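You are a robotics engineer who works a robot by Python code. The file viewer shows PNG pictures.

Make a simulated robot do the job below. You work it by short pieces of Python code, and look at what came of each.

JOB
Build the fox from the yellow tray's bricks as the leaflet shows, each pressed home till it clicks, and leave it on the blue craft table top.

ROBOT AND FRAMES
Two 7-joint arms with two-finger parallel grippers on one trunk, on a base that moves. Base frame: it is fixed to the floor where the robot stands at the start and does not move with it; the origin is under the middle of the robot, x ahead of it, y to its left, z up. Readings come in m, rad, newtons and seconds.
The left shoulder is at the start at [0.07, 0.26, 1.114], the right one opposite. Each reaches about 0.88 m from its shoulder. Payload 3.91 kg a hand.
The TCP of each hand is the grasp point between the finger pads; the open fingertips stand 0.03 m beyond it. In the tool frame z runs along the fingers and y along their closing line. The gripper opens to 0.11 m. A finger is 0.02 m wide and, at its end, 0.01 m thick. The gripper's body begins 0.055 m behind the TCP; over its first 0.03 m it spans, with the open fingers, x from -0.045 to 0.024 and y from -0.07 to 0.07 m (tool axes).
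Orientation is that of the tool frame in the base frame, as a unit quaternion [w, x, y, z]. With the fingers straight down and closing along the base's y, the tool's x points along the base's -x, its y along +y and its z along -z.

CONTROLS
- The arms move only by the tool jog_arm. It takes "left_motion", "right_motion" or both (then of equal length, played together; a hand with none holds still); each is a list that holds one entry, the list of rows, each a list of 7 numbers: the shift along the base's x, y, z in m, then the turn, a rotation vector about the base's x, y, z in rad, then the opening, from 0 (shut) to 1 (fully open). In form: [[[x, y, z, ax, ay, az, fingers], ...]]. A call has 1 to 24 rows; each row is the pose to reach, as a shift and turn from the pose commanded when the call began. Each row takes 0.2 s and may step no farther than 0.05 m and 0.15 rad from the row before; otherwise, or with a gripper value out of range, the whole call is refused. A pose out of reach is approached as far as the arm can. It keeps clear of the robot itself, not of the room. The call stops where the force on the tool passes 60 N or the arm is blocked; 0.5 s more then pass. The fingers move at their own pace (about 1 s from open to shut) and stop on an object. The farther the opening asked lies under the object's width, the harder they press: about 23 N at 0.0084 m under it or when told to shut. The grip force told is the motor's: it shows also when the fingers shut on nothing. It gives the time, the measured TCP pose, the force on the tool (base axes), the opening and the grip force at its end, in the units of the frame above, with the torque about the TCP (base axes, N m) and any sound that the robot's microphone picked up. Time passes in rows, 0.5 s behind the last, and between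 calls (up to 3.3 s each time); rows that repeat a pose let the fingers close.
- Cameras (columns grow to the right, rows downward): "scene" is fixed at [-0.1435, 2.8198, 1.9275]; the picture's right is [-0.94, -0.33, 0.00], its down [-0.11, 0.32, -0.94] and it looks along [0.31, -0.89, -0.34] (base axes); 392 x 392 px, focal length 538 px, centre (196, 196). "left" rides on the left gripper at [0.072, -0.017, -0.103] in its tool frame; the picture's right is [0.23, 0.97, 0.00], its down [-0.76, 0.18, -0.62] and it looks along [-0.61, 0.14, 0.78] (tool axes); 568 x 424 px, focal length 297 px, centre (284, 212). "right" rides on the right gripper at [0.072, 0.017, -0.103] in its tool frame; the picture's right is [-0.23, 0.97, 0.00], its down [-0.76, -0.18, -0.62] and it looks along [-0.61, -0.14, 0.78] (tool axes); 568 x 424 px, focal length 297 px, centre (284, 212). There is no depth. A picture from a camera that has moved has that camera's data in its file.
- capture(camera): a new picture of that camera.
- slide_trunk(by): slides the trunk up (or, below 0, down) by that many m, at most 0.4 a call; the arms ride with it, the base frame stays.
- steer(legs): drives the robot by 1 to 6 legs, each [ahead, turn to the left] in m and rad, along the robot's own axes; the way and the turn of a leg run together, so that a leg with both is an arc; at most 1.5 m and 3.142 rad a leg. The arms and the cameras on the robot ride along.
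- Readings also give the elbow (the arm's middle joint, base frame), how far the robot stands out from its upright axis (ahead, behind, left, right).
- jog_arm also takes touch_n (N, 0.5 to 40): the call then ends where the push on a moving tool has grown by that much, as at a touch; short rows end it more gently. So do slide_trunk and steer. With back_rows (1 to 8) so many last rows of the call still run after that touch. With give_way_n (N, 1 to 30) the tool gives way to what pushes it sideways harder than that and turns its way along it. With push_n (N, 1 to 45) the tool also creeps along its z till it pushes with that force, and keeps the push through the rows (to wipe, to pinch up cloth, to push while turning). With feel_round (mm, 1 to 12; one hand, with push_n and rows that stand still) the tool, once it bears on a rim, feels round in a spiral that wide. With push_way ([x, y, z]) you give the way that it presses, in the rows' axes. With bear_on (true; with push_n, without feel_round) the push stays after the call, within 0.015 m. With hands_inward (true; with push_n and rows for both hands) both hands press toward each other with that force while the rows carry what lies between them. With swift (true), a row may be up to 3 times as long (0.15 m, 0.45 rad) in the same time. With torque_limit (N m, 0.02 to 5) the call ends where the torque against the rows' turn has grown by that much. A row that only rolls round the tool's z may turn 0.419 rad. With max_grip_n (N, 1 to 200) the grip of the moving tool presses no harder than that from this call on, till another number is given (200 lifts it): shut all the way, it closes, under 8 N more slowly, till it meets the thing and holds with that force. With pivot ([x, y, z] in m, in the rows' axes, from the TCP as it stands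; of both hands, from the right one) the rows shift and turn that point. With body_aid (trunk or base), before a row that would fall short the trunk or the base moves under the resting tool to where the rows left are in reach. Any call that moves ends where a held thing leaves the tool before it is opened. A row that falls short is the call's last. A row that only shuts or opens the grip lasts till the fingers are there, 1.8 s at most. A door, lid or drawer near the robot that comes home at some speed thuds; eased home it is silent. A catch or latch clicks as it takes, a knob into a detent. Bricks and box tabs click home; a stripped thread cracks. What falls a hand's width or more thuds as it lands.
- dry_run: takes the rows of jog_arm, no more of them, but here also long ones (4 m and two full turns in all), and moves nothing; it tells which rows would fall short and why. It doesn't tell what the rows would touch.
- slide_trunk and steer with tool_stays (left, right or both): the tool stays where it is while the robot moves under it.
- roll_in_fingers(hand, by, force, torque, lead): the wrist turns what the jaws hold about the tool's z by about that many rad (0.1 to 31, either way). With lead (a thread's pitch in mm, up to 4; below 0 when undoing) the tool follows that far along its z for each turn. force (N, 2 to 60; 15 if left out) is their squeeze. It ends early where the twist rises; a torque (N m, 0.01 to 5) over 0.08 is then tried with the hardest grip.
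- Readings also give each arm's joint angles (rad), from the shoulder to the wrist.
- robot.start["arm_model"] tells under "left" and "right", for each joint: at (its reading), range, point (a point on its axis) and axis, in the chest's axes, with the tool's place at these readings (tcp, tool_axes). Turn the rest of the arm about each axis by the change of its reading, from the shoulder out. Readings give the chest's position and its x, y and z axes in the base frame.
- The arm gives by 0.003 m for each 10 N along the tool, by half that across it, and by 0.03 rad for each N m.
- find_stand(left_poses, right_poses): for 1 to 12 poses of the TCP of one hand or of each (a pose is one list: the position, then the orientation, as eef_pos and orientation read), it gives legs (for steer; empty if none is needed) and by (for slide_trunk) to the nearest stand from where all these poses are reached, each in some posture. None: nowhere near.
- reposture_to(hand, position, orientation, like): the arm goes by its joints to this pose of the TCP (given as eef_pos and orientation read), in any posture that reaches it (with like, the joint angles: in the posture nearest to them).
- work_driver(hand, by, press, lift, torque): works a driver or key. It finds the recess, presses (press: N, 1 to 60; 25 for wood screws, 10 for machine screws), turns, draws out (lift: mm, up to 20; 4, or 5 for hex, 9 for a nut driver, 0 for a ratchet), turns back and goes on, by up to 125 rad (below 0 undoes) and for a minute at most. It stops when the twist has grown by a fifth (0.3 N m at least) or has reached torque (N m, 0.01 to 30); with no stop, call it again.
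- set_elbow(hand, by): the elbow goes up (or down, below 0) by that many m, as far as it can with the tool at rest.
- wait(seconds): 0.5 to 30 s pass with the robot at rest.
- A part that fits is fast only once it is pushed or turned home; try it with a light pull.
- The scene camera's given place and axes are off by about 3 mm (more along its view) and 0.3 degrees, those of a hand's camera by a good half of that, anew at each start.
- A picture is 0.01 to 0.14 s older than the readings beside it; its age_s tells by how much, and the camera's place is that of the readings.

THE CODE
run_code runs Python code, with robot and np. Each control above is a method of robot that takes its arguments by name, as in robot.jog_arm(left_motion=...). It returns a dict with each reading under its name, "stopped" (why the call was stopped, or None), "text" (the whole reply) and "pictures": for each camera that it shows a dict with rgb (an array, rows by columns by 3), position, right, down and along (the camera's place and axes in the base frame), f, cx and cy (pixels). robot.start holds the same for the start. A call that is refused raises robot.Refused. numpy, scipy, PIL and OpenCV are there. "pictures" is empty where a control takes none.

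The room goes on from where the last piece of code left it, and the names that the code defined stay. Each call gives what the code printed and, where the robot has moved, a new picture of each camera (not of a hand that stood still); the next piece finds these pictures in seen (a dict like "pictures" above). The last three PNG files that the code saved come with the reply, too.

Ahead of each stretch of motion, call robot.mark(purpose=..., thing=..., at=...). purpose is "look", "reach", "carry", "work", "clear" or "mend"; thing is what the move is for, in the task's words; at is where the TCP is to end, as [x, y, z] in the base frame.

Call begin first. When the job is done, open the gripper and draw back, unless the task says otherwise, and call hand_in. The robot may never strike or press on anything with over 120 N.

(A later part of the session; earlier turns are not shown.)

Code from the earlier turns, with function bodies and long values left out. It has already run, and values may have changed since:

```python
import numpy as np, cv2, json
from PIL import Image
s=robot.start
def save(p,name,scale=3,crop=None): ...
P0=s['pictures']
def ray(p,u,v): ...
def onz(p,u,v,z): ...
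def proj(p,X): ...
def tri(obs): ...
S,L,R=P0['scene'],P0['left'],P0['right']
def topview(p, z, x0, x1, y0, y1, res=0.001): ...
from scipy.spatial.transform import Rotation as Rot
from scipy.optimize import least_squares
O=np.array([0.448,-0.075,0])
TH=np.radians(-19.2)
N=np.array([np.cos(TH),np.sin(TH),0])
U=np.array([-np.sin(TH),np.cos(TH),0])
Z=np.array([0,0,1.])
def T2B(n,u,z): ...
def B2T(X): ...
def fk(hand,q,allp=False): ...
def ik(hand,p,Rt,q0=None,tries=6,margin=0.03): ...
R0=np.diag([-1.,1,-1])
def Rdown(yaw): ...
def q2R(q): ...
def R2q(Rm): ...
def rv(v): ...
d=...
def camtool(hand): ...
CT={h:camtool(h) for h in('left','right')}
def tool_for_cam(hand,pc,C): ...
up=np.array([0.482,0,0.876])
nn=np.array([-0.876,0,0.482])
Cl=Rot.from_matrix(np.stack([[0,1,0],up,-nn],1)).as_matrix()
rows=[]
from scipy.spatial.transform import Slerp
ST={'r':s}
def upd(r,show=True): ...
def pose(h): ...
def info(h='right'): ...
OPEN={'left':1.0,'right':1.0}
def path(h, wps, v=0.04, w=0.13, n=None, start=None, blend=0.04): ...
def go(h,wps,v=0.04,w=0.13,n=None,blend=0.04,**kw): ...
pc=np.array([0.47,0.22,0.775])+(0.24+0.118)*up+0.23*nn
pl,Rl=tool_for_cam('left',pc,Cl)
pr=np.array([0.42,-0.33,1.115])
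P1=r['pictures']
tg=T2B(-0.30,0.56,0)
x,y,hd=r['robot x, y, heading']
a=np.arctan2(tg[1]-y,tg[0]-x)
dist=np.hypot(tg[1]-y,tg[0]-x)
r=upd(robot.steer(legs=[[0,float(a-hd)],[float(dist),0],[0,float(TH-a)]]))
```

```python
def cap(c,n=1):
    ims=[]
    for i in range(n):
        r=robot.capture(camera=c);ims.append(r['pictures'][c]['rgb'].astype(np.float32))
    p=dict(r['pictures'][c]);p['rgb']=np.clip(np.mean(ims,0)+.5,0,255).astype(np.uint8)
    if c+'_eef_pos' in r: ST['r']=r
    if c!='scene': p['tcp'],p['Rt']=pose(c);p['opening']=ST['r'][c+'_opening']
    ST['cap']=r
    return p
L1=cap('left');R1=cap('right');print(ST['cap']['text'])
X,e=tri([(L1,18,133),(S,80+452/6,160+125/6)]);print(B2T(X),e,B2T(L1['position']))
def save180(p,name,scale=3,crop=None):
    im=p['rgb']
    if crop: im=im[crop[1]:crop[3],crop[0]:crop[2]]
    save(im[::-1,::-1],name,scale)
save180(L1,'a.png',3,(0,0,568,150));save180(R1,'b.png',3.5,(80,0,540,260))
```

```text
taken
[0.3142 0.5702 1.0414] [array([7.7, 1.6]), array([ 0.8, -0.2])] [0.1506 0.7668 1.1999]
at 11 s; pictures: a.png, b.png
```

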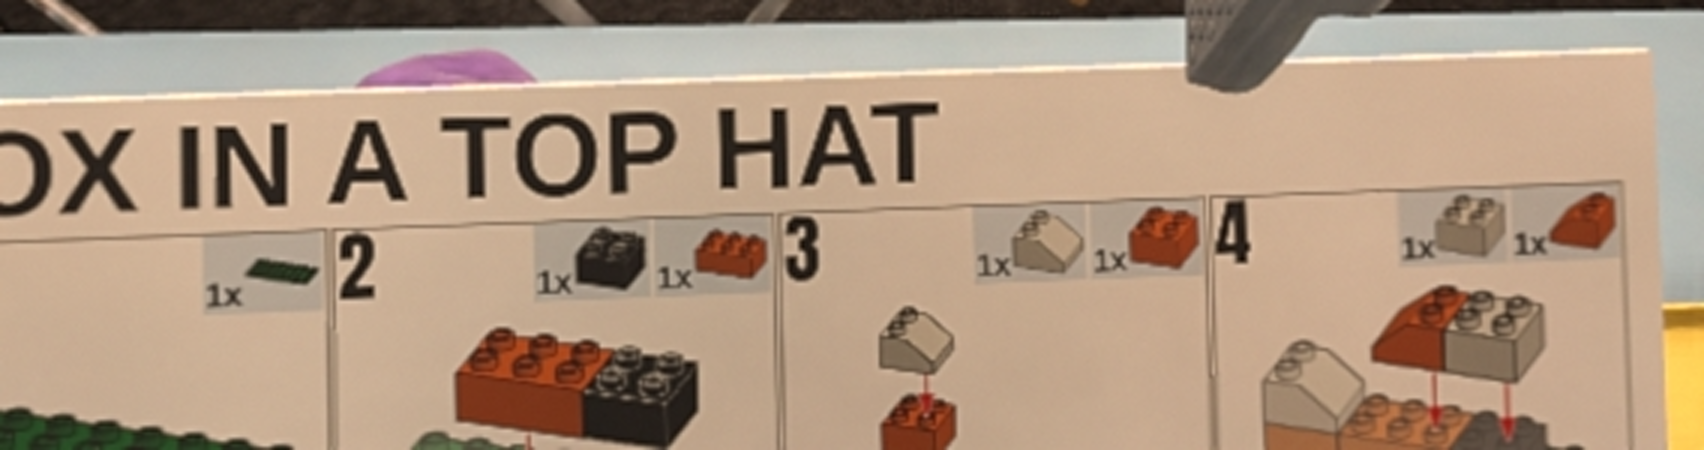

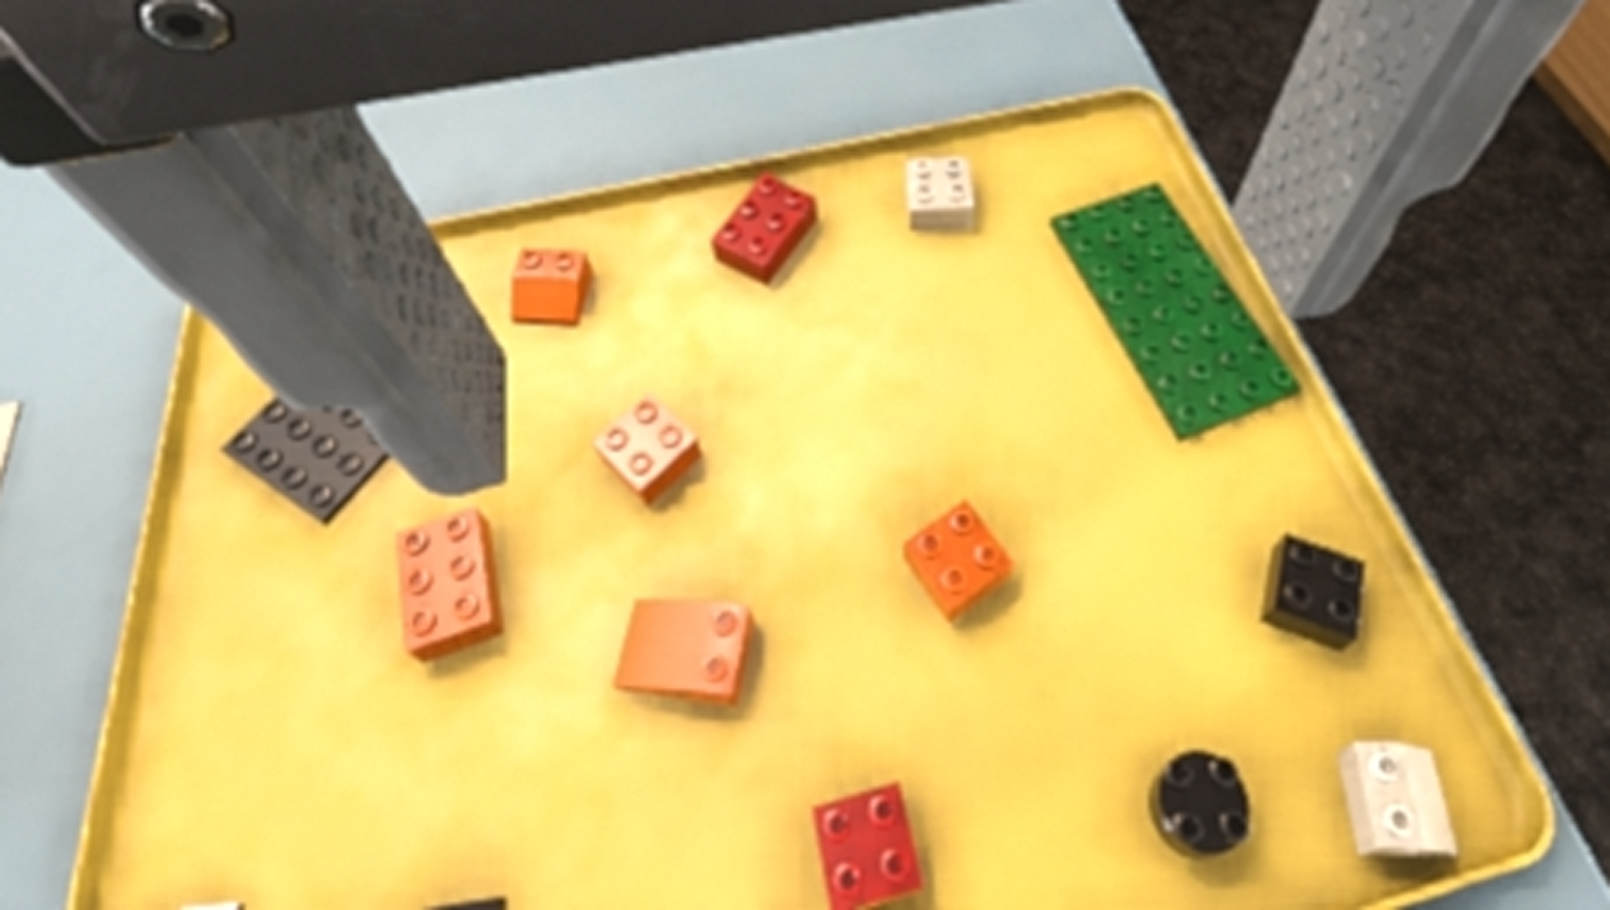

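```python
RT=rv([0,0,TH]);upB=RT@up;nnB=RT@nn
def leafpose(sf,dep=0.225,tilt=0,u=0.779):
    pc=T2B(0.17,u,0.775)+sf*upB+dep*nnB
    return tool_for_cam('left',pc,RT@rv([0,np.radians(tilt),0])@Cl)
LP=[leafpose(0.318),leafpose(0.233),leafpose(0.148)]
p0,Ra=pose('left')
print(robot.dry_run(left_motion=[[list(p-p0)+list(Rot.from_matrix(Rm@Ra.T).as_rotvec())+[1] for p,Rm in LP]])['text'])
LF=[]
for p,Rm in LP[:2]:
    robot.mark(purpose='look',thing='leaflet',at=p.tolist())
    go('left',[(p,Rm,1)]);LF.append(cap('left',4))
save180(LF[0],'a.png',3.4,(0,0,568,170));save180(LF[1],'b.png',3.4,(0,0,568,260))
```

```text
left hand would fall short: row 3 (row 3: joint 5, 7 at its end (1 is at the shoulder); short by 0.072 m and 0.0 rad; the last pose is in reach with the trunk moved by -0.2 m; with body_aid the robot looks for a place from which the rows are in reach)
 t 13.0 stopped: None
   left joints allow a turn about the tool's z of: [5.76, -0.175]
   left pos [0.925  0.5858 1.0942] yaw -33.27 z [ 0.366  -0.1323 -0.9212] F [0.2, -0.3, -0.5] T [0.05, -0.04, -0.02] open 0.11 grip 0.1 q [2.477, 0.562, -2.065, 2.053, -1.194, 0.272, 2.801]
 t 14.2 stopped: None
   left joints allow a turn about the tool's z of: [5.934, 0.0]
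   left pos [0.8871 0.6003 1.0201] yaw -33.41 z [ 0.363  -0.1215 -0.9238] F [0.0, 0.0, 0.7] T [-0.01, -0.03, 0.02] open 0.11 grip 0.1 q [2.388, 0.583, -2.087, 2.304, -1.15, 0.079, 3.004]
at 14 s; pictures: scene, left, a.png, b.png
```

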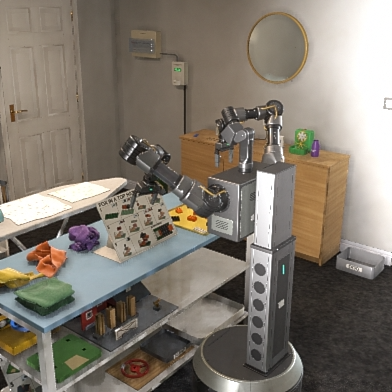

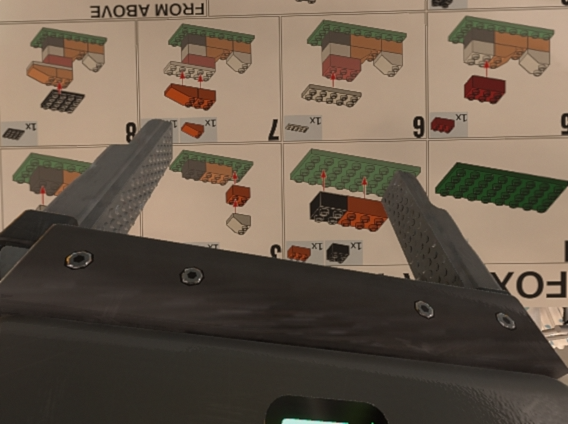

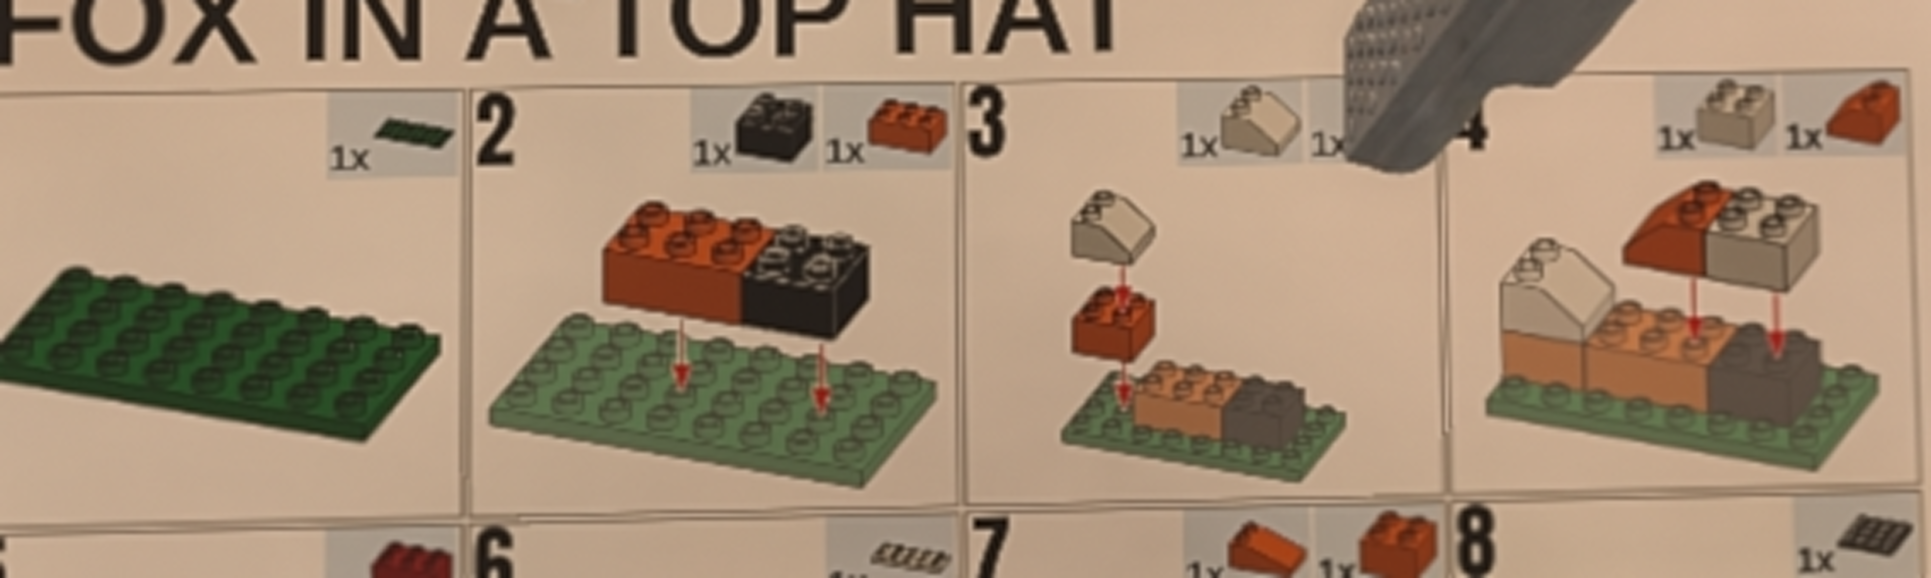

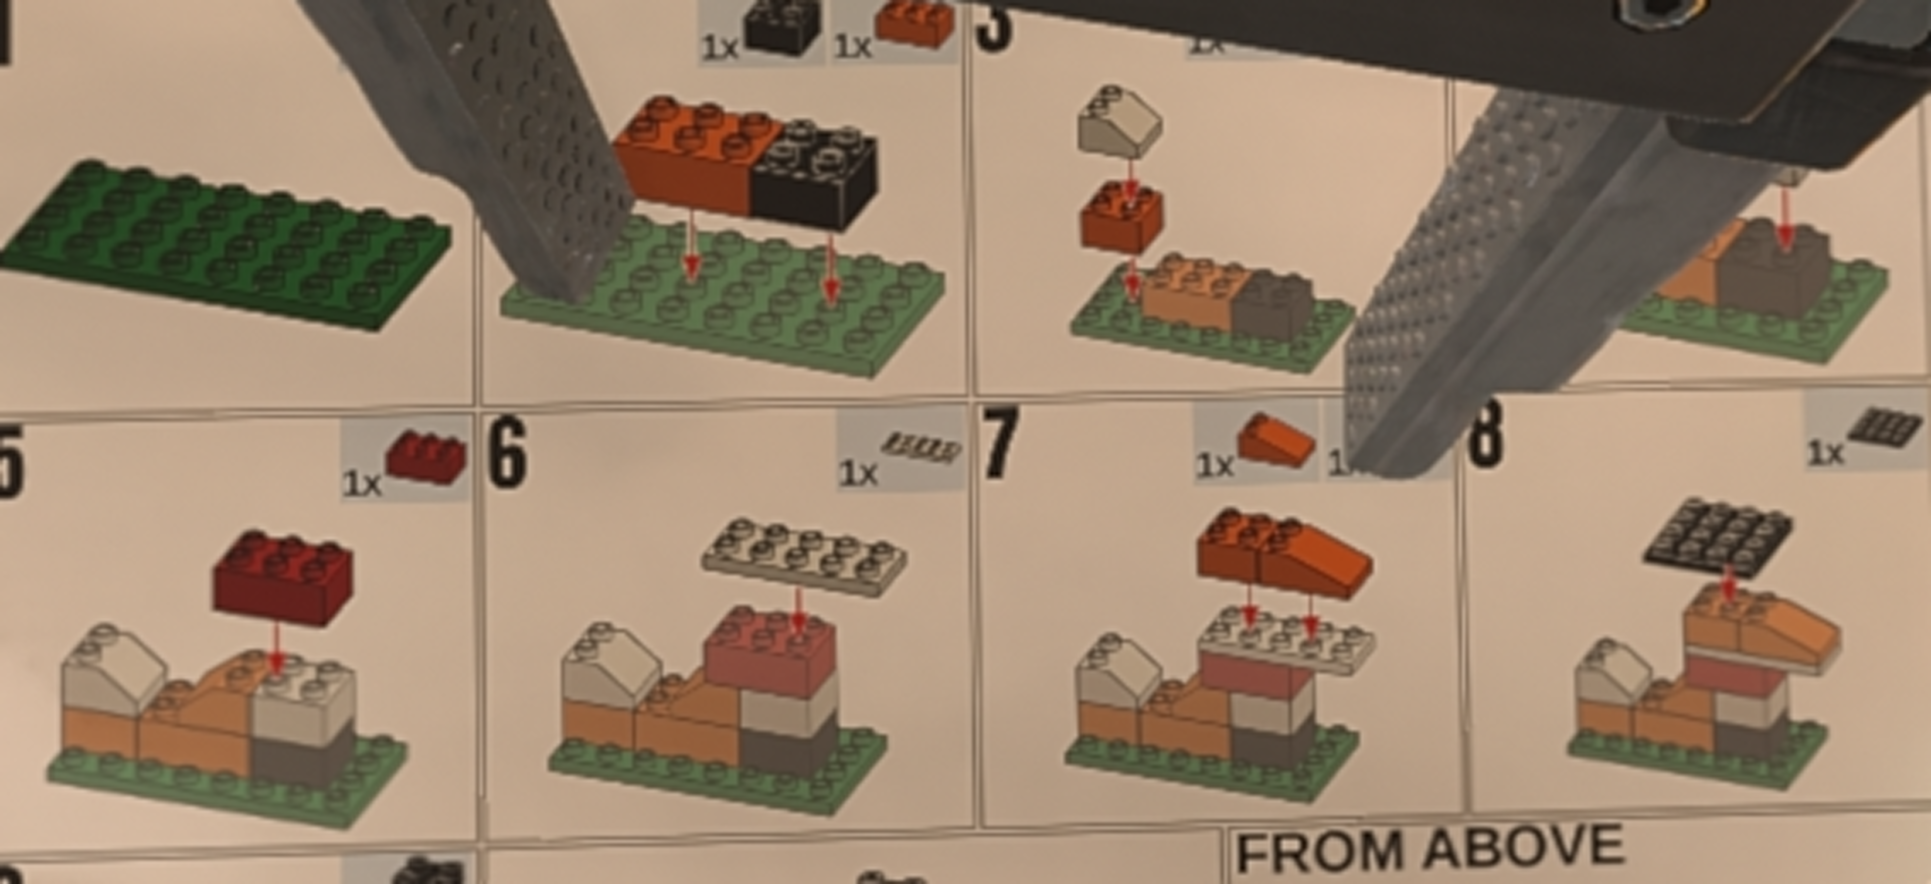

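```python
def dry(h,poses):
    p0,Ra=pose(h);rows=[];prev=np.zeros(3)
    for p,Rm in poses:
        r=Rot.from_matrix(Rm@Ra.T).as_rotvec()
        if np.linalg.norm(r)>2 and r@prev<0 and np.linalg.norm(prev)>1: r=r*(1-2*np.pi/np.linalg.norm(r))
        prev=r;rows.append([float(x) for x in np.r_[np.array(p)-p0,r,OPEN[h]]])
    t=robot.dry_run(**{h+'_motion':[rows]})['text'];print(t);return 'fall short' not in t
p,Rm=leafpose(0.218,0.195,14)
if dry('left',[(p,Rm)]):
    robot.mark(purpose='look',thing='leaflet',at=p.tolist())
    go('left',[(p,Rm,1)]);LF.append(cap('left',4))
    save180(LF[2],'a.png',3.4,(0,0,568,260))
```

```text
every row is in reach
 t 15.7 stopped: None
   left joints allow a turn about the tool's z of: [5.934, 0.0]
   left pos [0.882  0.5955 0.9707] yaw -32.56 z [ 0.1477 -0.0491 -0.9878] F [0.1, 0.2, 0.4] T [-0.01, 0.06, -0.03] open 0.11 grip 0.1 q [2.258, 0.548, -2.133, 2.168, -1.108, 0.22, 2.906]
at 16 s; pictures: scene, left, a.png
```

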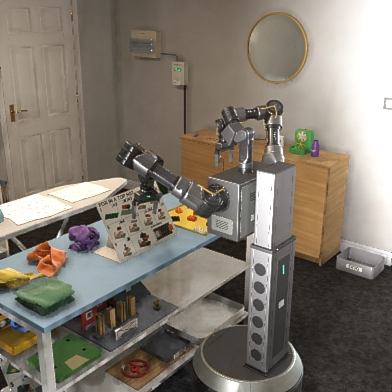

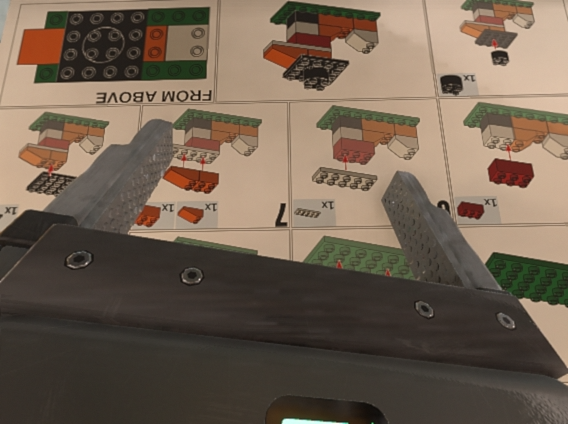

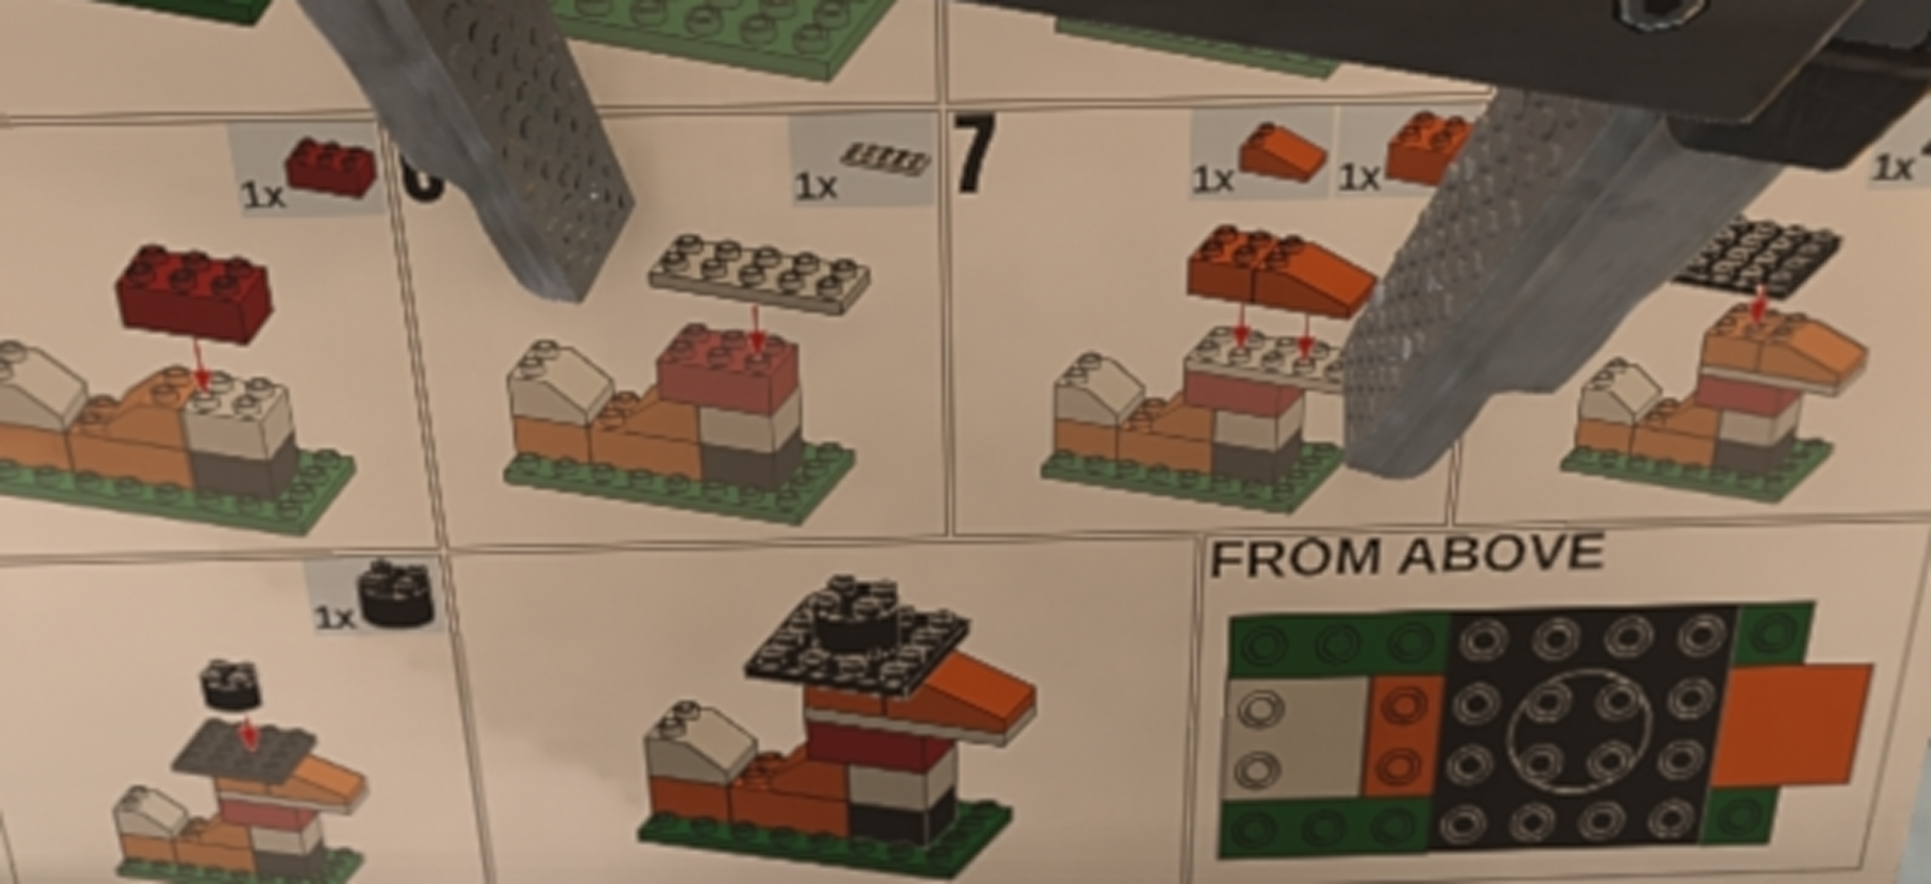

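```python
from scipy.ndimage import map_coordinates, gaussian_filter
from scipy.spatial import ConvexHull
PI=0.016;BH=0.0192;PH=0.0064;SH=0.0036;SR=0.0048;GAP=0.0001
def hull(v):
    e=ConvexHull(np.array(v)).equations;return np.unique(np.round(e,7),axis=0)
def box(x0,x1,y0,y1,z0,z1): return hull([[x,y,z] for x in(x0,x1) for y in(y0,y1) for z in(z0,z1)])
def cyl(x,y,r,z0,z1,n=12): return hull([[x+r*np.cos(a),y+r*np.sin(a),z] for a in np.arange(n)*2*np.pi/n for z in(z0,z1)])
def brick(nx,ny,h,kind='box',lip=0.0036):
    # origin: middle of the underside; slopes fall toward +x. kinds of edge: 0 body,1 stud,2 bottom
    a,b=nx*PI/2-GAP,ny*PI/2-GAP;P=[];T=[];K=[]
    def seg(p,q,k=0):
        p,q=np.array(p),np.array(q);Ln=np.linalg.norm(q-p);n=max(1,int((Ln-0.002)/0.0012))
        for t in (np.linspace(0.0015/Ln,1-0.0015/Ln,n) if n>1 else [.5]):P.append(p+(q-p)*t);T.append((q-p)/Ln);K.append(k)
    def circ(x,y,z,r,n,k):
        for t in np.arange(n)*2*np.pi/n:P.append([x+r*np.cos(t),y+r*np.sin(t),z]);T.append([-np.sin(t),np.cos(t),0]);K.append(k)
    if kind=='round':
        sol=[cyl(0,0,a,0,h,32)];circ(0,0,h,a,72,0);circ(0,0,0,a,72,2)
    else:
        pr=[(-a,0),(a,0),(a,h),(-a,h)] if kind=='box' else [(-a,0),(a,0),(a,lip),(-a+PI,h),(-a,h)]
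        sol=[hull([[x,y,z] for x,z in pr for y in(-b,b)])]
        for i,(x,z) in enumerate(pr):
            seg([x,-b,z],[x,b,z],2 if z==0 else 0);x2,z2=pr[(i+1)%len(pr)]
            for y in(-b,b):seg([x,y,z],[x2,y,z2],2 if z==0 and z2==0 else 0)
    st=[]
    for i in range(1 if kind=='slope' else nx):
        for j in range(ny):
            x,y=(i-(nx-1)/2)*PI,(j-(ny-1)/2)*PI;circ(x,y,h+SH,SR,16,1);sol.append(cyl(x,y,SR,h,h+SH));st.append([x,y,h+SH])
    return dict(P=np.array(P),T=np.array(T),K=np.array(K),sol=sol,studs=np.array(st),h=h,nx=nx,ny=ny)
def xf(m,Rm,t):
    t=np.asarray(t,float)
    return dict(m,P=m['P']@Rm.T+t,T=m['T']@Rm.T,studs=m['studs']@Rm.T+t,sol=xsol(m['sol'],Rm,t))
def xsol(sol,Rm,t): return [np.c_[e[:,:3]@Rm.T,e[:,3]-(e[:,:3]@Rm.T)@t] for e in sol]
def join(ms): return dict(P=np.vstack([m['P'] for m in ms]),T=np.vstack([m['T'] for m in ms]),K=np.concatenate([m['K'] for m in ms]),studs=np.vstack([m['studs'] for m in ms]),sol=sum([m['sol'] for m in ms],[]))
def visible(P,C,sol,eps=0.0004):
    D=C-P;Ln=np.linalg.norm(D,axis=1);D=D/Ln[:,None];vis=np.ones(len(P),bool)
    for e in sol:
        d0=P@e[:,:3].T+e[:,3];dd=D@e[:,:3].T;dd=np.where(abs(dd)<1e-9,1e-9,dd);t=-d0/dd
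        t0=np.maximum(np.where(dd<0,t,-1).max(1),0);t1=np.minimum(np.where(dd>0,t,9).min(1),Ln)
        vis&=~(t1-t0>eps)
    return vis
def handsol(p):
    if 'tcp' not in p: return []
    o=p['opening']/2;sol=[box(-0.045,0.026,-0.072,0.072,-0.09,-0.053)]
    for sg in(1,-1):
        sol+=[box(-0.0125,0.0125,sg*(o-0.002),sg*(o+0.013),0.0,0.032),box(-0.014,0.014,sg*(o-0.002),sg*(o+0.02),-0.06,0.012)]
    return xsol(sol,p['Rt'],p['tcp'])
def Rz(a): return rv([0,0,a])
def edges(p,m,occ,rng,kinds=(0,1,2)):
    C=np.array(p['position']);uv=proj(p,m['P']);H,W=p['rgb'].shape[:2]
    ok=(uv[:,0]>3)&(uv[:,0]<W-3)&(uv[:,1]>3)&(uv[:,1]<H-3)&np.isin(m['K'],kinds)&((m['P']-C)@np.array(p['along'])>0.02)
    idx=np.where(ok)[0];idx=idx[visible(m['P'][idx],C,m['sol']+occ+handsol(p))]
    uv=uv[idx];t=proj(p,m['P'][idx]+1e-4*m['T'][idx])-uv;t/=np.linalg.norm(t,axis=1)[:,None]+1e-12;nr=np.c_[-t[:,1],t[:,0]]
    if rng==0 or len(idx)==0: return idx,uv,nr,np.zeros(len(idx))
    if 'sm' not in p: p['sm']=gaussian_filter(p['rgb'].astype(float),(0.6,0.6,0))
    ds=np.arange(-rng-0.5,rng+0.51,0.125);pr=0
    for o in(-0.8,0,0.8):
        q=uv[:,None]+ds[None,:,None]*nr[:,None]+o*t[:,None]-0.5
        pr=pr+np.stack([map_coordinates(p['sm'][...,c],[q[...,1],q[...,0]],order=1,mode='nearest') for c in range(3)],-1)/3
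    g=np.linalg.norm(pr[:,8:]-pr[:,:-8],axis=2);g=gaussian_filter(g,(0,2),mode='nearest');dd=ds[4:-4]
    lm=np.zeros_like(g,bool);lm[:,1:-1]=(g[:,1:-1]>=g[:,2:])&(g[:,1:-1]>g[:,:-2])
    sc=g*lm*np.exp(-0.5*(dd/rng)**2);k=sc.argmax(1);gm=(g*lm)[np.arange(len(k)),k]
    w=np.clip((gm-3)/20,0,1)*np.array([1,0.45,0.7])[m['K'][idx]]
    return idx,uv+dd[k][:,None]*nr,nr,w
def fit(ps,m,posef,x0,occ=[],rngs=(6,4,3,2,1.5),kinds=(0,1,2),prior=None):
    x=np.array(x0,float)
    for rng in rngs:
        mw=xf(m,*posef(x));E=[edges(p,mw,occ,rng,kinds) for p in ps]
        def f(x):
            Rm,t=posef(x);r=[((proj(p,m['P'][i]@Rm.T+t)-q)*nr).sum(1) for p,(i,q,nr,w) in zip(ps,E)]
            return np.concatenate(r)
        w0=np.concatenate([e[3] for e in E]);w=w0
        for it in range(4):
            x=least_squares(lambda x:np.r_[f(x)*w,[] if prior is None else (x-np.array(x0))/np.array(prior)],x,x_scale=1e-3).x
            r=f(x);w=w0/np.sqrt(1+(r/(0.3*rng))**2)
    return x,float(np.sqrt((r*r*w*w).sum()/(w*w).sum())),int((w0>0.2).sum())
def overlay(p,ms,scale=6,pad=14,crop=None,size=None,flip=True):
    sol=sum([m['sol'] for m in ms],[]);uvs=[edges(p,m,sol,0)[1] for m in ms];al=np.vstack(uvs);H,W=p['rgb'].shape[:2]
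    if crop is None:
        if len(al)==0: return np.zeros((size or 50,size or 50,3),np.uint8)
        crop=(max(0,int(al[:,0].min()-pad)),max(0,int(al[:,1].min()-pad)),min(W,int(al[:,0].max()+pad)),min(H,int(al[:,1].max()+pad)))
    if size: scale=(size-1)/max(crop[2]-crop[0],crop[3]-crop[1])
    im=cv2.resize(np.ascontiguousarray(p['rgb'][crop[1]:crop[3],crop[0]:crop[2]]).astype(np.uint8),None,fx=scale,fy=scale,interpolation=cv2.INTER_CUBIC)
    for uv,c in zip(uvs,[(0,255,255),(255,0,255),(0,0,255)]*9):
        for u,v in uv: cv2.circle(im,(int((u-crop[0])*scale),int((v-crop[1])*scale)),1,c,-1)
    if flip: im=im[::-1,::-1]
    if size: o=np.zeros((size,size,3),np.uint8);o[:im.shape[0],:im.shape[1]]=im;im=o
    return im
M=dict(green=brick(8,4,PH),o23=brick(3,2,BH),k22=brick(2,2,BH),o22a=brick(2,2,BH),wsl=brick(2,2,BH,'slope'),osl=brick(2,2,BH,'slope'),w22=brick(2,2,BH),r23=brick(3,2,BH),w25=brick(5,2,PH),o22b=brick(2,2,BH),osl3=brick(3,2,BH,'slope'),k44=brick(4,4,PH),kr=brick(2,2,BH,'round'))
for h,p in(('left',L),('right',R)): p['tcp']=np.array(s[h+'_eef_pos']);p['Rt']=R0;p['opening']=0.11
def b2(u,v,z): return onz(R1,540-u/3.5,260-v/3.5,z)
zt=0.803
def two(a,b,c=None):
    return [*((a+b)/2 if c is None else c)[:2],np.arctan2(*(b-a)[1::-1])]
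G={}
G['green']=two((b2(1181,438,.786)+b2(1298,391,.786))/2,(b2(1052,216,.786)+b2(1159,184,.786))/2)
G['o23']=two((b2(423,621,zt)+b2(466,606,zt))/2,(b2(415,541,zt)+b2(457,527,zt))/2)
G['k22']=two((b2(1297,593,zt)+b2(1342,608,zt))/2,(b2(1301,551,zt)+b2(1344,566,zt))/2)
G['o22a']=two((b2(930,543,zt)+b2(952,578,zt))/2,(b2(962,519,zt)+b2(986,554,zt))/2)
G['o22b']=two((b2(615,439,zt)+b2(640,464,zt))/2,(b2(645,412,zt)+b2(671,437,zt))/2)
G['w22']=two((b2(925,194,zt)+b2(958,192,zt))/2,(b2(922,167,zt)+b2(953,165,zt))/2)
G['r23']=two((b2(730,233,zt)+b2(757,245,zt))/2,(b2(767,187,zt)+b2(794,199,zt))/2)
def slp(a,b,off):
    d=b-a;d=np.array([-d[1],d[0],0]);d/=np.linalg.norm(d);c=(a+b)/2+d*off;return [c[0],c[1],np.arctan2(d[1],d[0])]
G['osl3']=slp(b2(716,668,zt),b2(726,622,zt),0.016)
G['wsl']=slp(b2(1387,766,zt),b2(1399,820,zt),0.008)
G['osl']=slp(b2(565,262,zt),b2(532,260,zt),0.008)
def bl(u,v,z): return onz(L,u/2.5,v/2.5,z)
G['w25']=two((bl(810,299,.786)+bl(849,333,.786))/2,(bl(719,394,.786)+bl(755,424,.786))/2)
G['k44']=two((bl(514,540,.786)+bl(598,524,.786))/2,(bl(546,604,.786)+bl(625,589,.786))/2)
ims=[];BP={}
for k,g in G.items():
    x,e,n=fit([R1,L,R],M[k],lambda x:(Rz(x[2]),np.array([x[0],x[1],x[3]])),g+[0.78],rngs=(4,3,2,2),prior=[1,1,9,0.003])
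    BP[k]=x;print(k,x,B2T([x[0],x[1],0])[:2],'yawT %.1f'%np.degrees(x[2]-TH),round(e,2),n)
    ims.append(overlay(L if k in('w25','k44') else R1,[xf(M[k],Rz(x[2]),[x[0],x[1],x[3]])],size=330,pad=6))
ims+=[ims[0]*0]*2
Image.fromarray(np.vstack([np.hstack(ims[i:i+5]) for i in(0,5,10)])).save('a.png')
```

```text
green [ 0.7176 -0.1219 -0.1975  0.7823] [0.2701 0.0443] yawT 7.9 0.5 1476
o23 [ 0.7814  0.2106 -0.2199  0.7742] [0.2209 0.3793] yawT 6.6 0.32 553
k22 [ 0.5847 -0.0754 -0.9675  0.7832] [0.1292 0.0446] yawT -36.2 0.42 426
o22a [ 0.6729  0.0364 -1.5528  0.7811] [0.1757 0.1792] yawT -69.8 0.4 678
o22b [ 0.7849  0.1197 -1.2697  0.7821] [0.2541 0.2947] yawT -53.5 0.45 460
w22 [ 0.8339 -0.0686 -0.525   0.7749] [0.3623 0.133 ] yawT -10.9 0.43 288
r23 [ 0.8628  0.0183 -1.0944  0.7773] [0.361  0.2245] yawT -43.5 0.3 299
osl3 [0.7068 0.1432 0.8556 0.7772] [0.1727 0.2912] yawT 68.2 0.45 337
wsl [ 0.5182 -0.0478 -2.1563  0.7855] [0.0573 0.0488] yawT -104.3 0.47 216
osl [0.8847 0.1236 2.4904 0.7848] [0.3471 0.3312] yawT 161.9 0.34 336
w25 [ 0.6875  0.3403 -0.4858  0.781 ] [0.0896 0.471 ] yawT -8.6 0.34 405
k44 [0.8782 0.2339 0.4934 0.7735] [0.3047 0.4332] yawT 47.5 0.46 308
Traceback (most recent call last):
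  File "code12", line 117, in <module>
    Image.fromarray(np.vstack([np.hstack(ims[i:i+5]) for i in(0,5,10)])).save('a.png')
                    ~~~~~~~~~^^^^^^^^^^^^^^^^^^^^^^^^^^^^^^^^^^^^^^^^^^
ValueError: all the input array dimensions except for the concatenation axis must match exactly, but along dimension 1, the array at index 0 has size 1650 and the array at index 2 has size 1320
at 16 s; pictures: none, as the robot has not moved
```

```python
G['kr']=two((b2(1186,828,zt)+b2(1233,822,zt))/2,(b2(1177,773,zt)+b2(1222,768,zt))/2)
def sheet(ims,name,nc=5):
    ims=list(ims)+[ims[0]*0]*((-len(ims))%nc)
    Image.fromarray(np.vstack([np.hstack(ims[i:i+nc]) for i in range(0,len(ims),nc)])).save(name)
ims=[]
for k,g in G.items():
    out=[]
    for nm,p in(('R',R),('L',L),('R1',R1)):
        try:
            x,e,n=fit([p],M[k],lambda x:(Rz(x[2]),np.array([x[0],x[1],0.78])),g,rngs=(4,3,2,2))
            if n>60: out.append('%s %s %.2f'%(nm,x,e));BP[k]=x;pp=p
        except Exception as ex: pass
    print(k,out);x=BP[k]
    ims.append(overlay(pp,[xf(M[k],Rz(x[2]),[x[0],x[1],0.78])],size=330,pad=6))
sheet(ims,'a.png')
def fkw(h,r=None):
    r=r or ST['r'];a,b=fk(h,r[h+'_joint angles']);C=np.array(r['chest axes']).T;return np.array(r['chest position'])+C@a,C@b
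print(ST['r']['text'])
print(fkw('right')[0],pose('right')[0],fkw('left')[0],pose('left')[0])
for p in (R1,L1,LF[0],LF[1],LF[2],cap('right')): print(p['Rt'].T@(p['position']-p['tcp']),p['Rt'].T@p['along'],p['position'],p['tcp'])
```

```text
green ['R [ 0.7181 -0.1212 -0.1933] 0.45', 'L [ 0.7198 -0.1232 -0.1942] 0.33', 'R1 [ 0.719  -0.1242 -0.216 ] 0.54']
code12:76: RuntimeWarning: invalid value encountered in scalar divide
  return x,float(np.sqrt((r*r*w*w).sum()/(w*w).sum())),int((w0>0.2).sum())
o23 ['L [ 0.7778  0.2115 -0.2205] 0.23', 'R1 [ 0.7787  0.2093 -0.2081] 0.29']
k22 ['R [ 0.5851 -0.074  -0.9502] 0.27', 'R1 [ 0.5851 -0.0773 -0.9893] 0.38']
o22a ['R [ 0.6734  0.0372 -1.5737] 0.32', 'L [ 0.6734  0.036  -1.5433] 0.28', 'R1 [ 0.6734  0.0342 -1.5558] 0.27']
o22b ['R [ 0.7863  0.1217 -1.2972] 0.30', 'L [ 0.7856  0.1205 -1.3417] 0.21', 'R1 [ 0.7864  0.118  -1.3539] 0.36']
w22 ['R1 [ 0.8308 -0.0667 -0.5281] 0.38']
r23 ['R1 [ 0.8609  0.019  -1.0902] 0.33']
osl3 ['L [0.7056 0.1442 0.8578] 0.26', 'R1 [0.7056 0.1422 0.8447] 0.43']
wsl ['R1 [ 0.5177 -0.0499 -2.149 ] 0.52']
osl ['R [0.8897 0.1283 2.513 ] 0.31', 'R1 [0.8882 0.1234 2.4939] 0.30']
w25 ['L [ 0.6879  0.3405 -0.486 ] 0.35']
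k44 ['L [0.8723 0.2347 0.4787] 0.38']
kr ['R1 [ 0.5565  0.0124 -0.2396] 0.31']
time: 15.7
left_eef_pos: [0.882, 0.5955, 0.9707]
left_orientation: [0.078, 0.278, 0.957, -0.003]
left_ft_force: [0.1, 0.2, 0.4]
left_wrist_torque: [-0.01, 0.06, -0.03]
left_opening: 0.11
left_gripper_force: 0.1
left_joint angles: [2.258, 0.548, -2.133, 2.168, -1.108, 0.22, 2.906]
left_elbow: [0.8192, 0.8354, 1.314]
right_eef_pos: [0.6318, 0.0918, 1.1162]
right_orientation: [-0.001, 0.177, 0.984, 0.0]
right_ft_force: [-0.4, -0.1, 1.1]
right_wrist_torque: [-0.05, 0.01, 0.03]
right_opening: 0.1099
right_gripper_force: 0.0
right_joint angles: [2.704, 0.714, -2.264, 2.061, -1.346, 0.757, 2.71]
right_elbow: [0.3822, 0.0147, 1.3812]
left joints allow a turn about the tool's z of: [5.934, 0.0]
trunk travel left (down, up): [-0.624, 0.316]
robot x, y, heading: [0.3535, 0.5446, -0.363]
stands out: [0.519, 0.284, 0.512, 0.57]
chest position: [0.3593, 0.544, 1.1161]
chest axes: [[0.9375, -0.3479, -0.0076], [0.3479, 0.9375, 0.0005], [0.007, -0.0031, 1.0]]
[0.6314 0.0898 1.1163] [0.6318 0.0918 1.1162] [0.8821 0.596  0.9697] [0.882  0.5955 0.9707]
[ 0.0712  0.0156 -0.1045] [-0.609  -0.1403  0.7806] [0.571  0.1313 1.2208] [0.6321 0.0919 1.1162]
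[ 0.0716 -0.0168 -0.1029] [-0.6091  0.1427  0.7802] [0.8424 0.5996 1.1999] [0.943  0.5626 1.1328]
[ 0.0711 -0.0163 -0.1028] [-0.6058  0.1422  0.7829] [0.8239 0.6216 1.1605] [0.925  0.5858 1.0942]
[ 0.072  -0.0167 -0.1032] [-0.609   0.1401  0.7807] [0.7852 0.6354 1.0871] [0.8871 0.6003 1.0201]
[ 0.072  -0.0156 -0.1022] [-0.6059  0.141   0.7829] [0.7986 0.6256 1.0602] [0.882  0.5955 0.9707]
[ 0.0713  0.0155 -0.1045] [-0.6092 -0.1397  0.7806] [0.5706 0.1311 1.2208] [0.6318 0.0918 1.1162]
at 16 s; pictures: a.png
```

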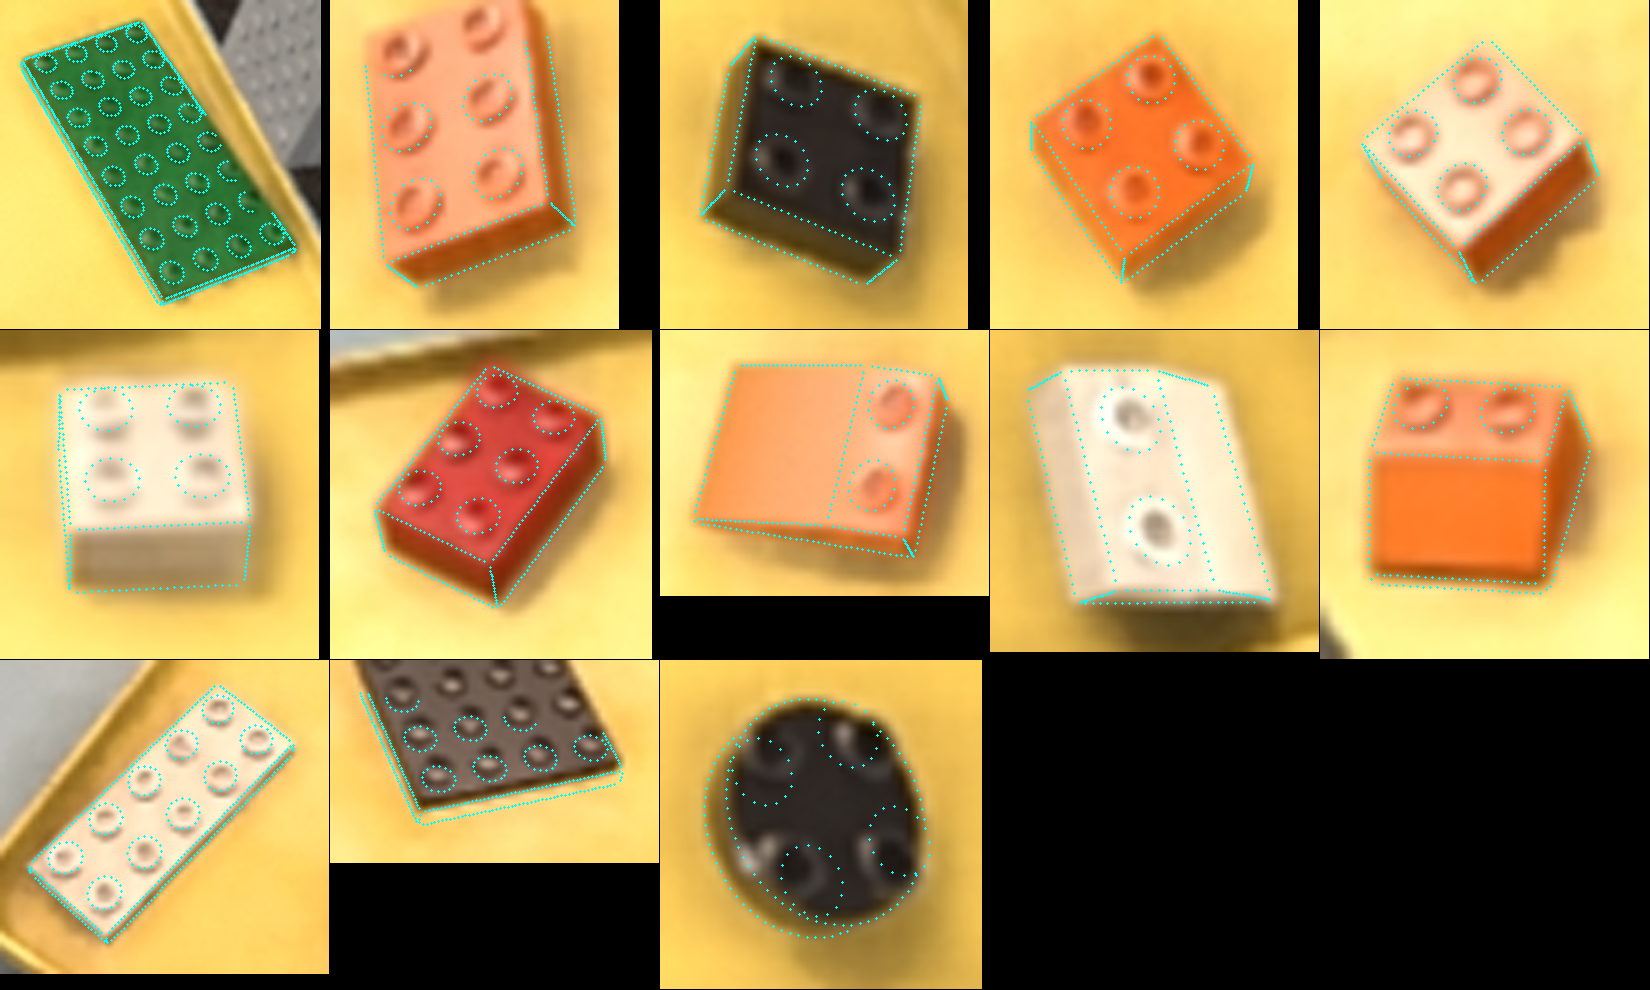

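```python
BP['green']=np.array([0.7185,-0.123,-0.197]);BP['k44']=np.array([0.875,0.234,0.485])
def topT(p,z,n0,n1,u0,u1,res=0.0005,grid=0.02):
    ns=np.arange(n1,n0,-res);us=np.arange(u1,u0,-res);A,B=np.meshgrid(ns,us,indexing='ij')
    uv=proj(p,O+A[...,None]*N+B[...,None]*U+z*Z).astype(np.float32)
    im=cv2.remap(np.ascontiguousarray(p['rgb']).astype(np.uint8),uv[...,0]-.5,uv[...,1]-.5,cv2.INTER_CUBIC)
    for a in np.arange(np.ceil(n0/grid),n1/grid)*grid:
        cv2.putText(im,'%.2f'%a,(2,int((n1-a)/res)),0,0.35,(0,0,255))
        for b in np.arange(np.ceil(u0/grid),u1/grid)*grid: cv2.circle(im,(int((u1-b)/res),int((n1-a)/res)),1,(0,0,255),-1);cv2.putText(im,'%.2f'%b,(int((u1-b)/res)-12,12),0,0.35,(0,0,255))
    return im
Image.fromarray(np.hstack([topT(L,0.788,0.0,0.2,0.40,0.56,0.00025),topT(R,0.788,0.17,0.37,-0.04,0.12,0.00025)[:800]])).save('a.png')
def RdT(deg): return Rdown(np.radians(deg)+TH)
dry('right',[(T2B(0.085,u,z),RdT(90)) for u,z in((0.4,0.95),(0.59,0.9),(0.59,0.81),(0.54,0.82),(0.645,0.97),(0.645,0.88),(0.62,0.82))])
for k,x in BP.items():
    yw=np.degrees(x[2]-TH)%180;print(k,round(yw),end=' ')
    dry('right',[([x[0],x[1],z],RdT(yw)) for z in(0.9,0.81)])
pLk=T2B(0.075,0.785,0.905);RLk=Rz(TH-np.pi/2)@rv([0,-np.radians(38),0])@R0
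dry('left',[(pLk,RLk)])
```

```text
every row is in reach
green 8 every row is in reach
o23 7 every row is in reach
k22 143 every row is in reach
o22a 110 every row is in reach
o22b 122 every row is in reach
w22 169 every row is in reach
r23 137 every row is in reach
osl3 68 every row is in reach
wsl 76 every row is in reach
osl 162 every row is in reach
w25 171 every row is in reach
k44 47 every row is in reach
kr 5 every row is in reach
every row is in reach
at 16 s; pictures: scene, a.png
```

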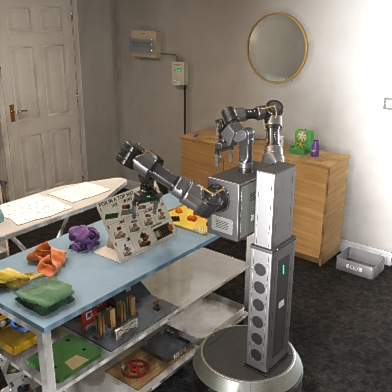

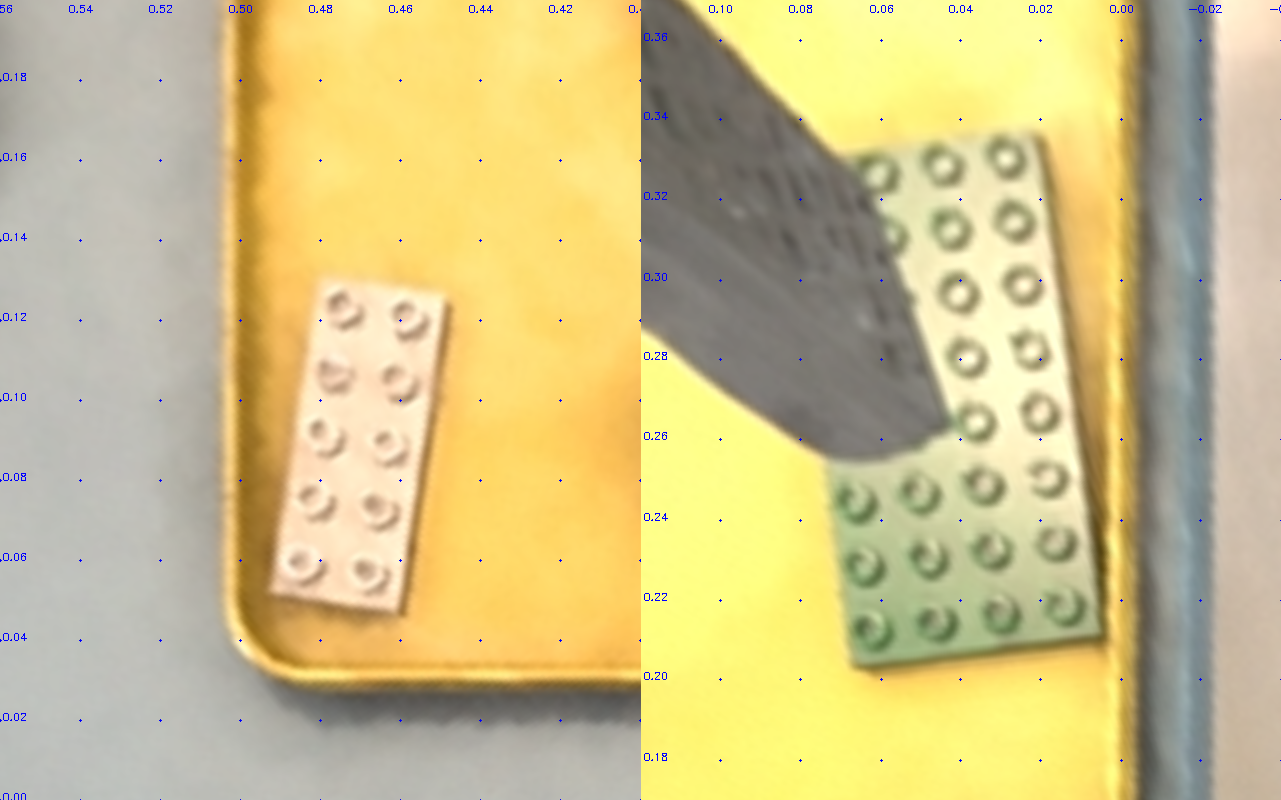

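```python
x=BP['green'];pg=np.array([x[0],x[1],0.865])+0.018*np.array([np.cos(x[2]),np.sin(x[2]),0])
robot.mark(purpose='reach',thing='green base plate',at=[pg[0],pg[1],0.811])
a=path('right',[(pg,Rdown(x[2]),0.076/0.11)]);b=path('left',[(pLk,RLk,1)]);n=max(len(a),len(b));print(n)
r=upd(robot.jog_arm(left_motion=[path('left',[(pLk,RLk,1)],n=n)],right_motion=[path('right',[(pg,Rdown(x[2]),0.076/0.11)],n=n)]));OPEN['right']=0.076/0.11
info('left');info('right')
LOG=[]
def look(n=2):
    p=cap('right',n);p['r']=ST['r'];LOG.append(p)
    C=Rot.from_matrix(np.stack([p['right'],p['down'],p['along']],1)).as_matrix();Rt=C@CT['right'][1].T
    print('  camTCP',p['position']-Rt@np.array([0.072,0.017,-0.103]),'read',p['tcp'],'fk',fkw('right')[0],'dR',Rot.from_matrix(Rt@p['Rt'].T).as_rotvec(),'dRfk',Rot.from_matrix(Rt@fkw('right')[1].T).as_rotvec())
    return p
p=look();print(pg)
xx,e,n=fit([p],M['green'],lambda x:(Rz(x[2]),np.array([x[0],x[1],x[3]])),list(x)+[0.78]);print(xx,e,n)
Image.fromarray(overlay(p,[xf(M['green'],Rz(xx[2]),[xx[0],xx[1],xx[3]])],scale=4,crop=(130,0,450,270))).save('a.png')
```

```text
13
 t 19.3 stopped: None
   left joints allow a turn about the tool's z of: [4.189, -1.745]
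   right joints allow a turn about the tool's z of: [1.222, -4.887]
   left pos [0.7771 0.6427 0.904 ] yaw -108.78 z [-0.2026 -0.5839 -0.7862] F [0.4, 0.7, -0.8] T [-0.02, 0.0, -0.01] open 0.11 grip 0.1 q [2.002, 1.171, -2.135, 2.429, -0.703, 0.192, 1.292]
   right pos [ 0.7335 -0.1278  0.8634] yaw -11.02 z [ 0.0022  0.0018 -1.    ] F [0.8, -0.1, 0.5] T [-0.01, 0.01, -0.02] open 0.0762 grip 0.0 q [1.918, 0.761, -2.3, 1.199, -1.192, 0.403, 1.834]
  camTCP [ 0.7346 -0.1263  0.8652] read [ 0.7335 -0.1278  0.8634] fk [ 0.7356 -0.1273  0.8647] dR [ 0.001  -0.      0.0004] dRfk [0.0006 0.0004 0.0006]
[ 0.7362 -0.1265  0.865 ]
[ 0.7174 -0.121  -0.2064  0.7834] 0.21417922480628881 558
at 19 s; pictures: scene, right, left, a.png
```

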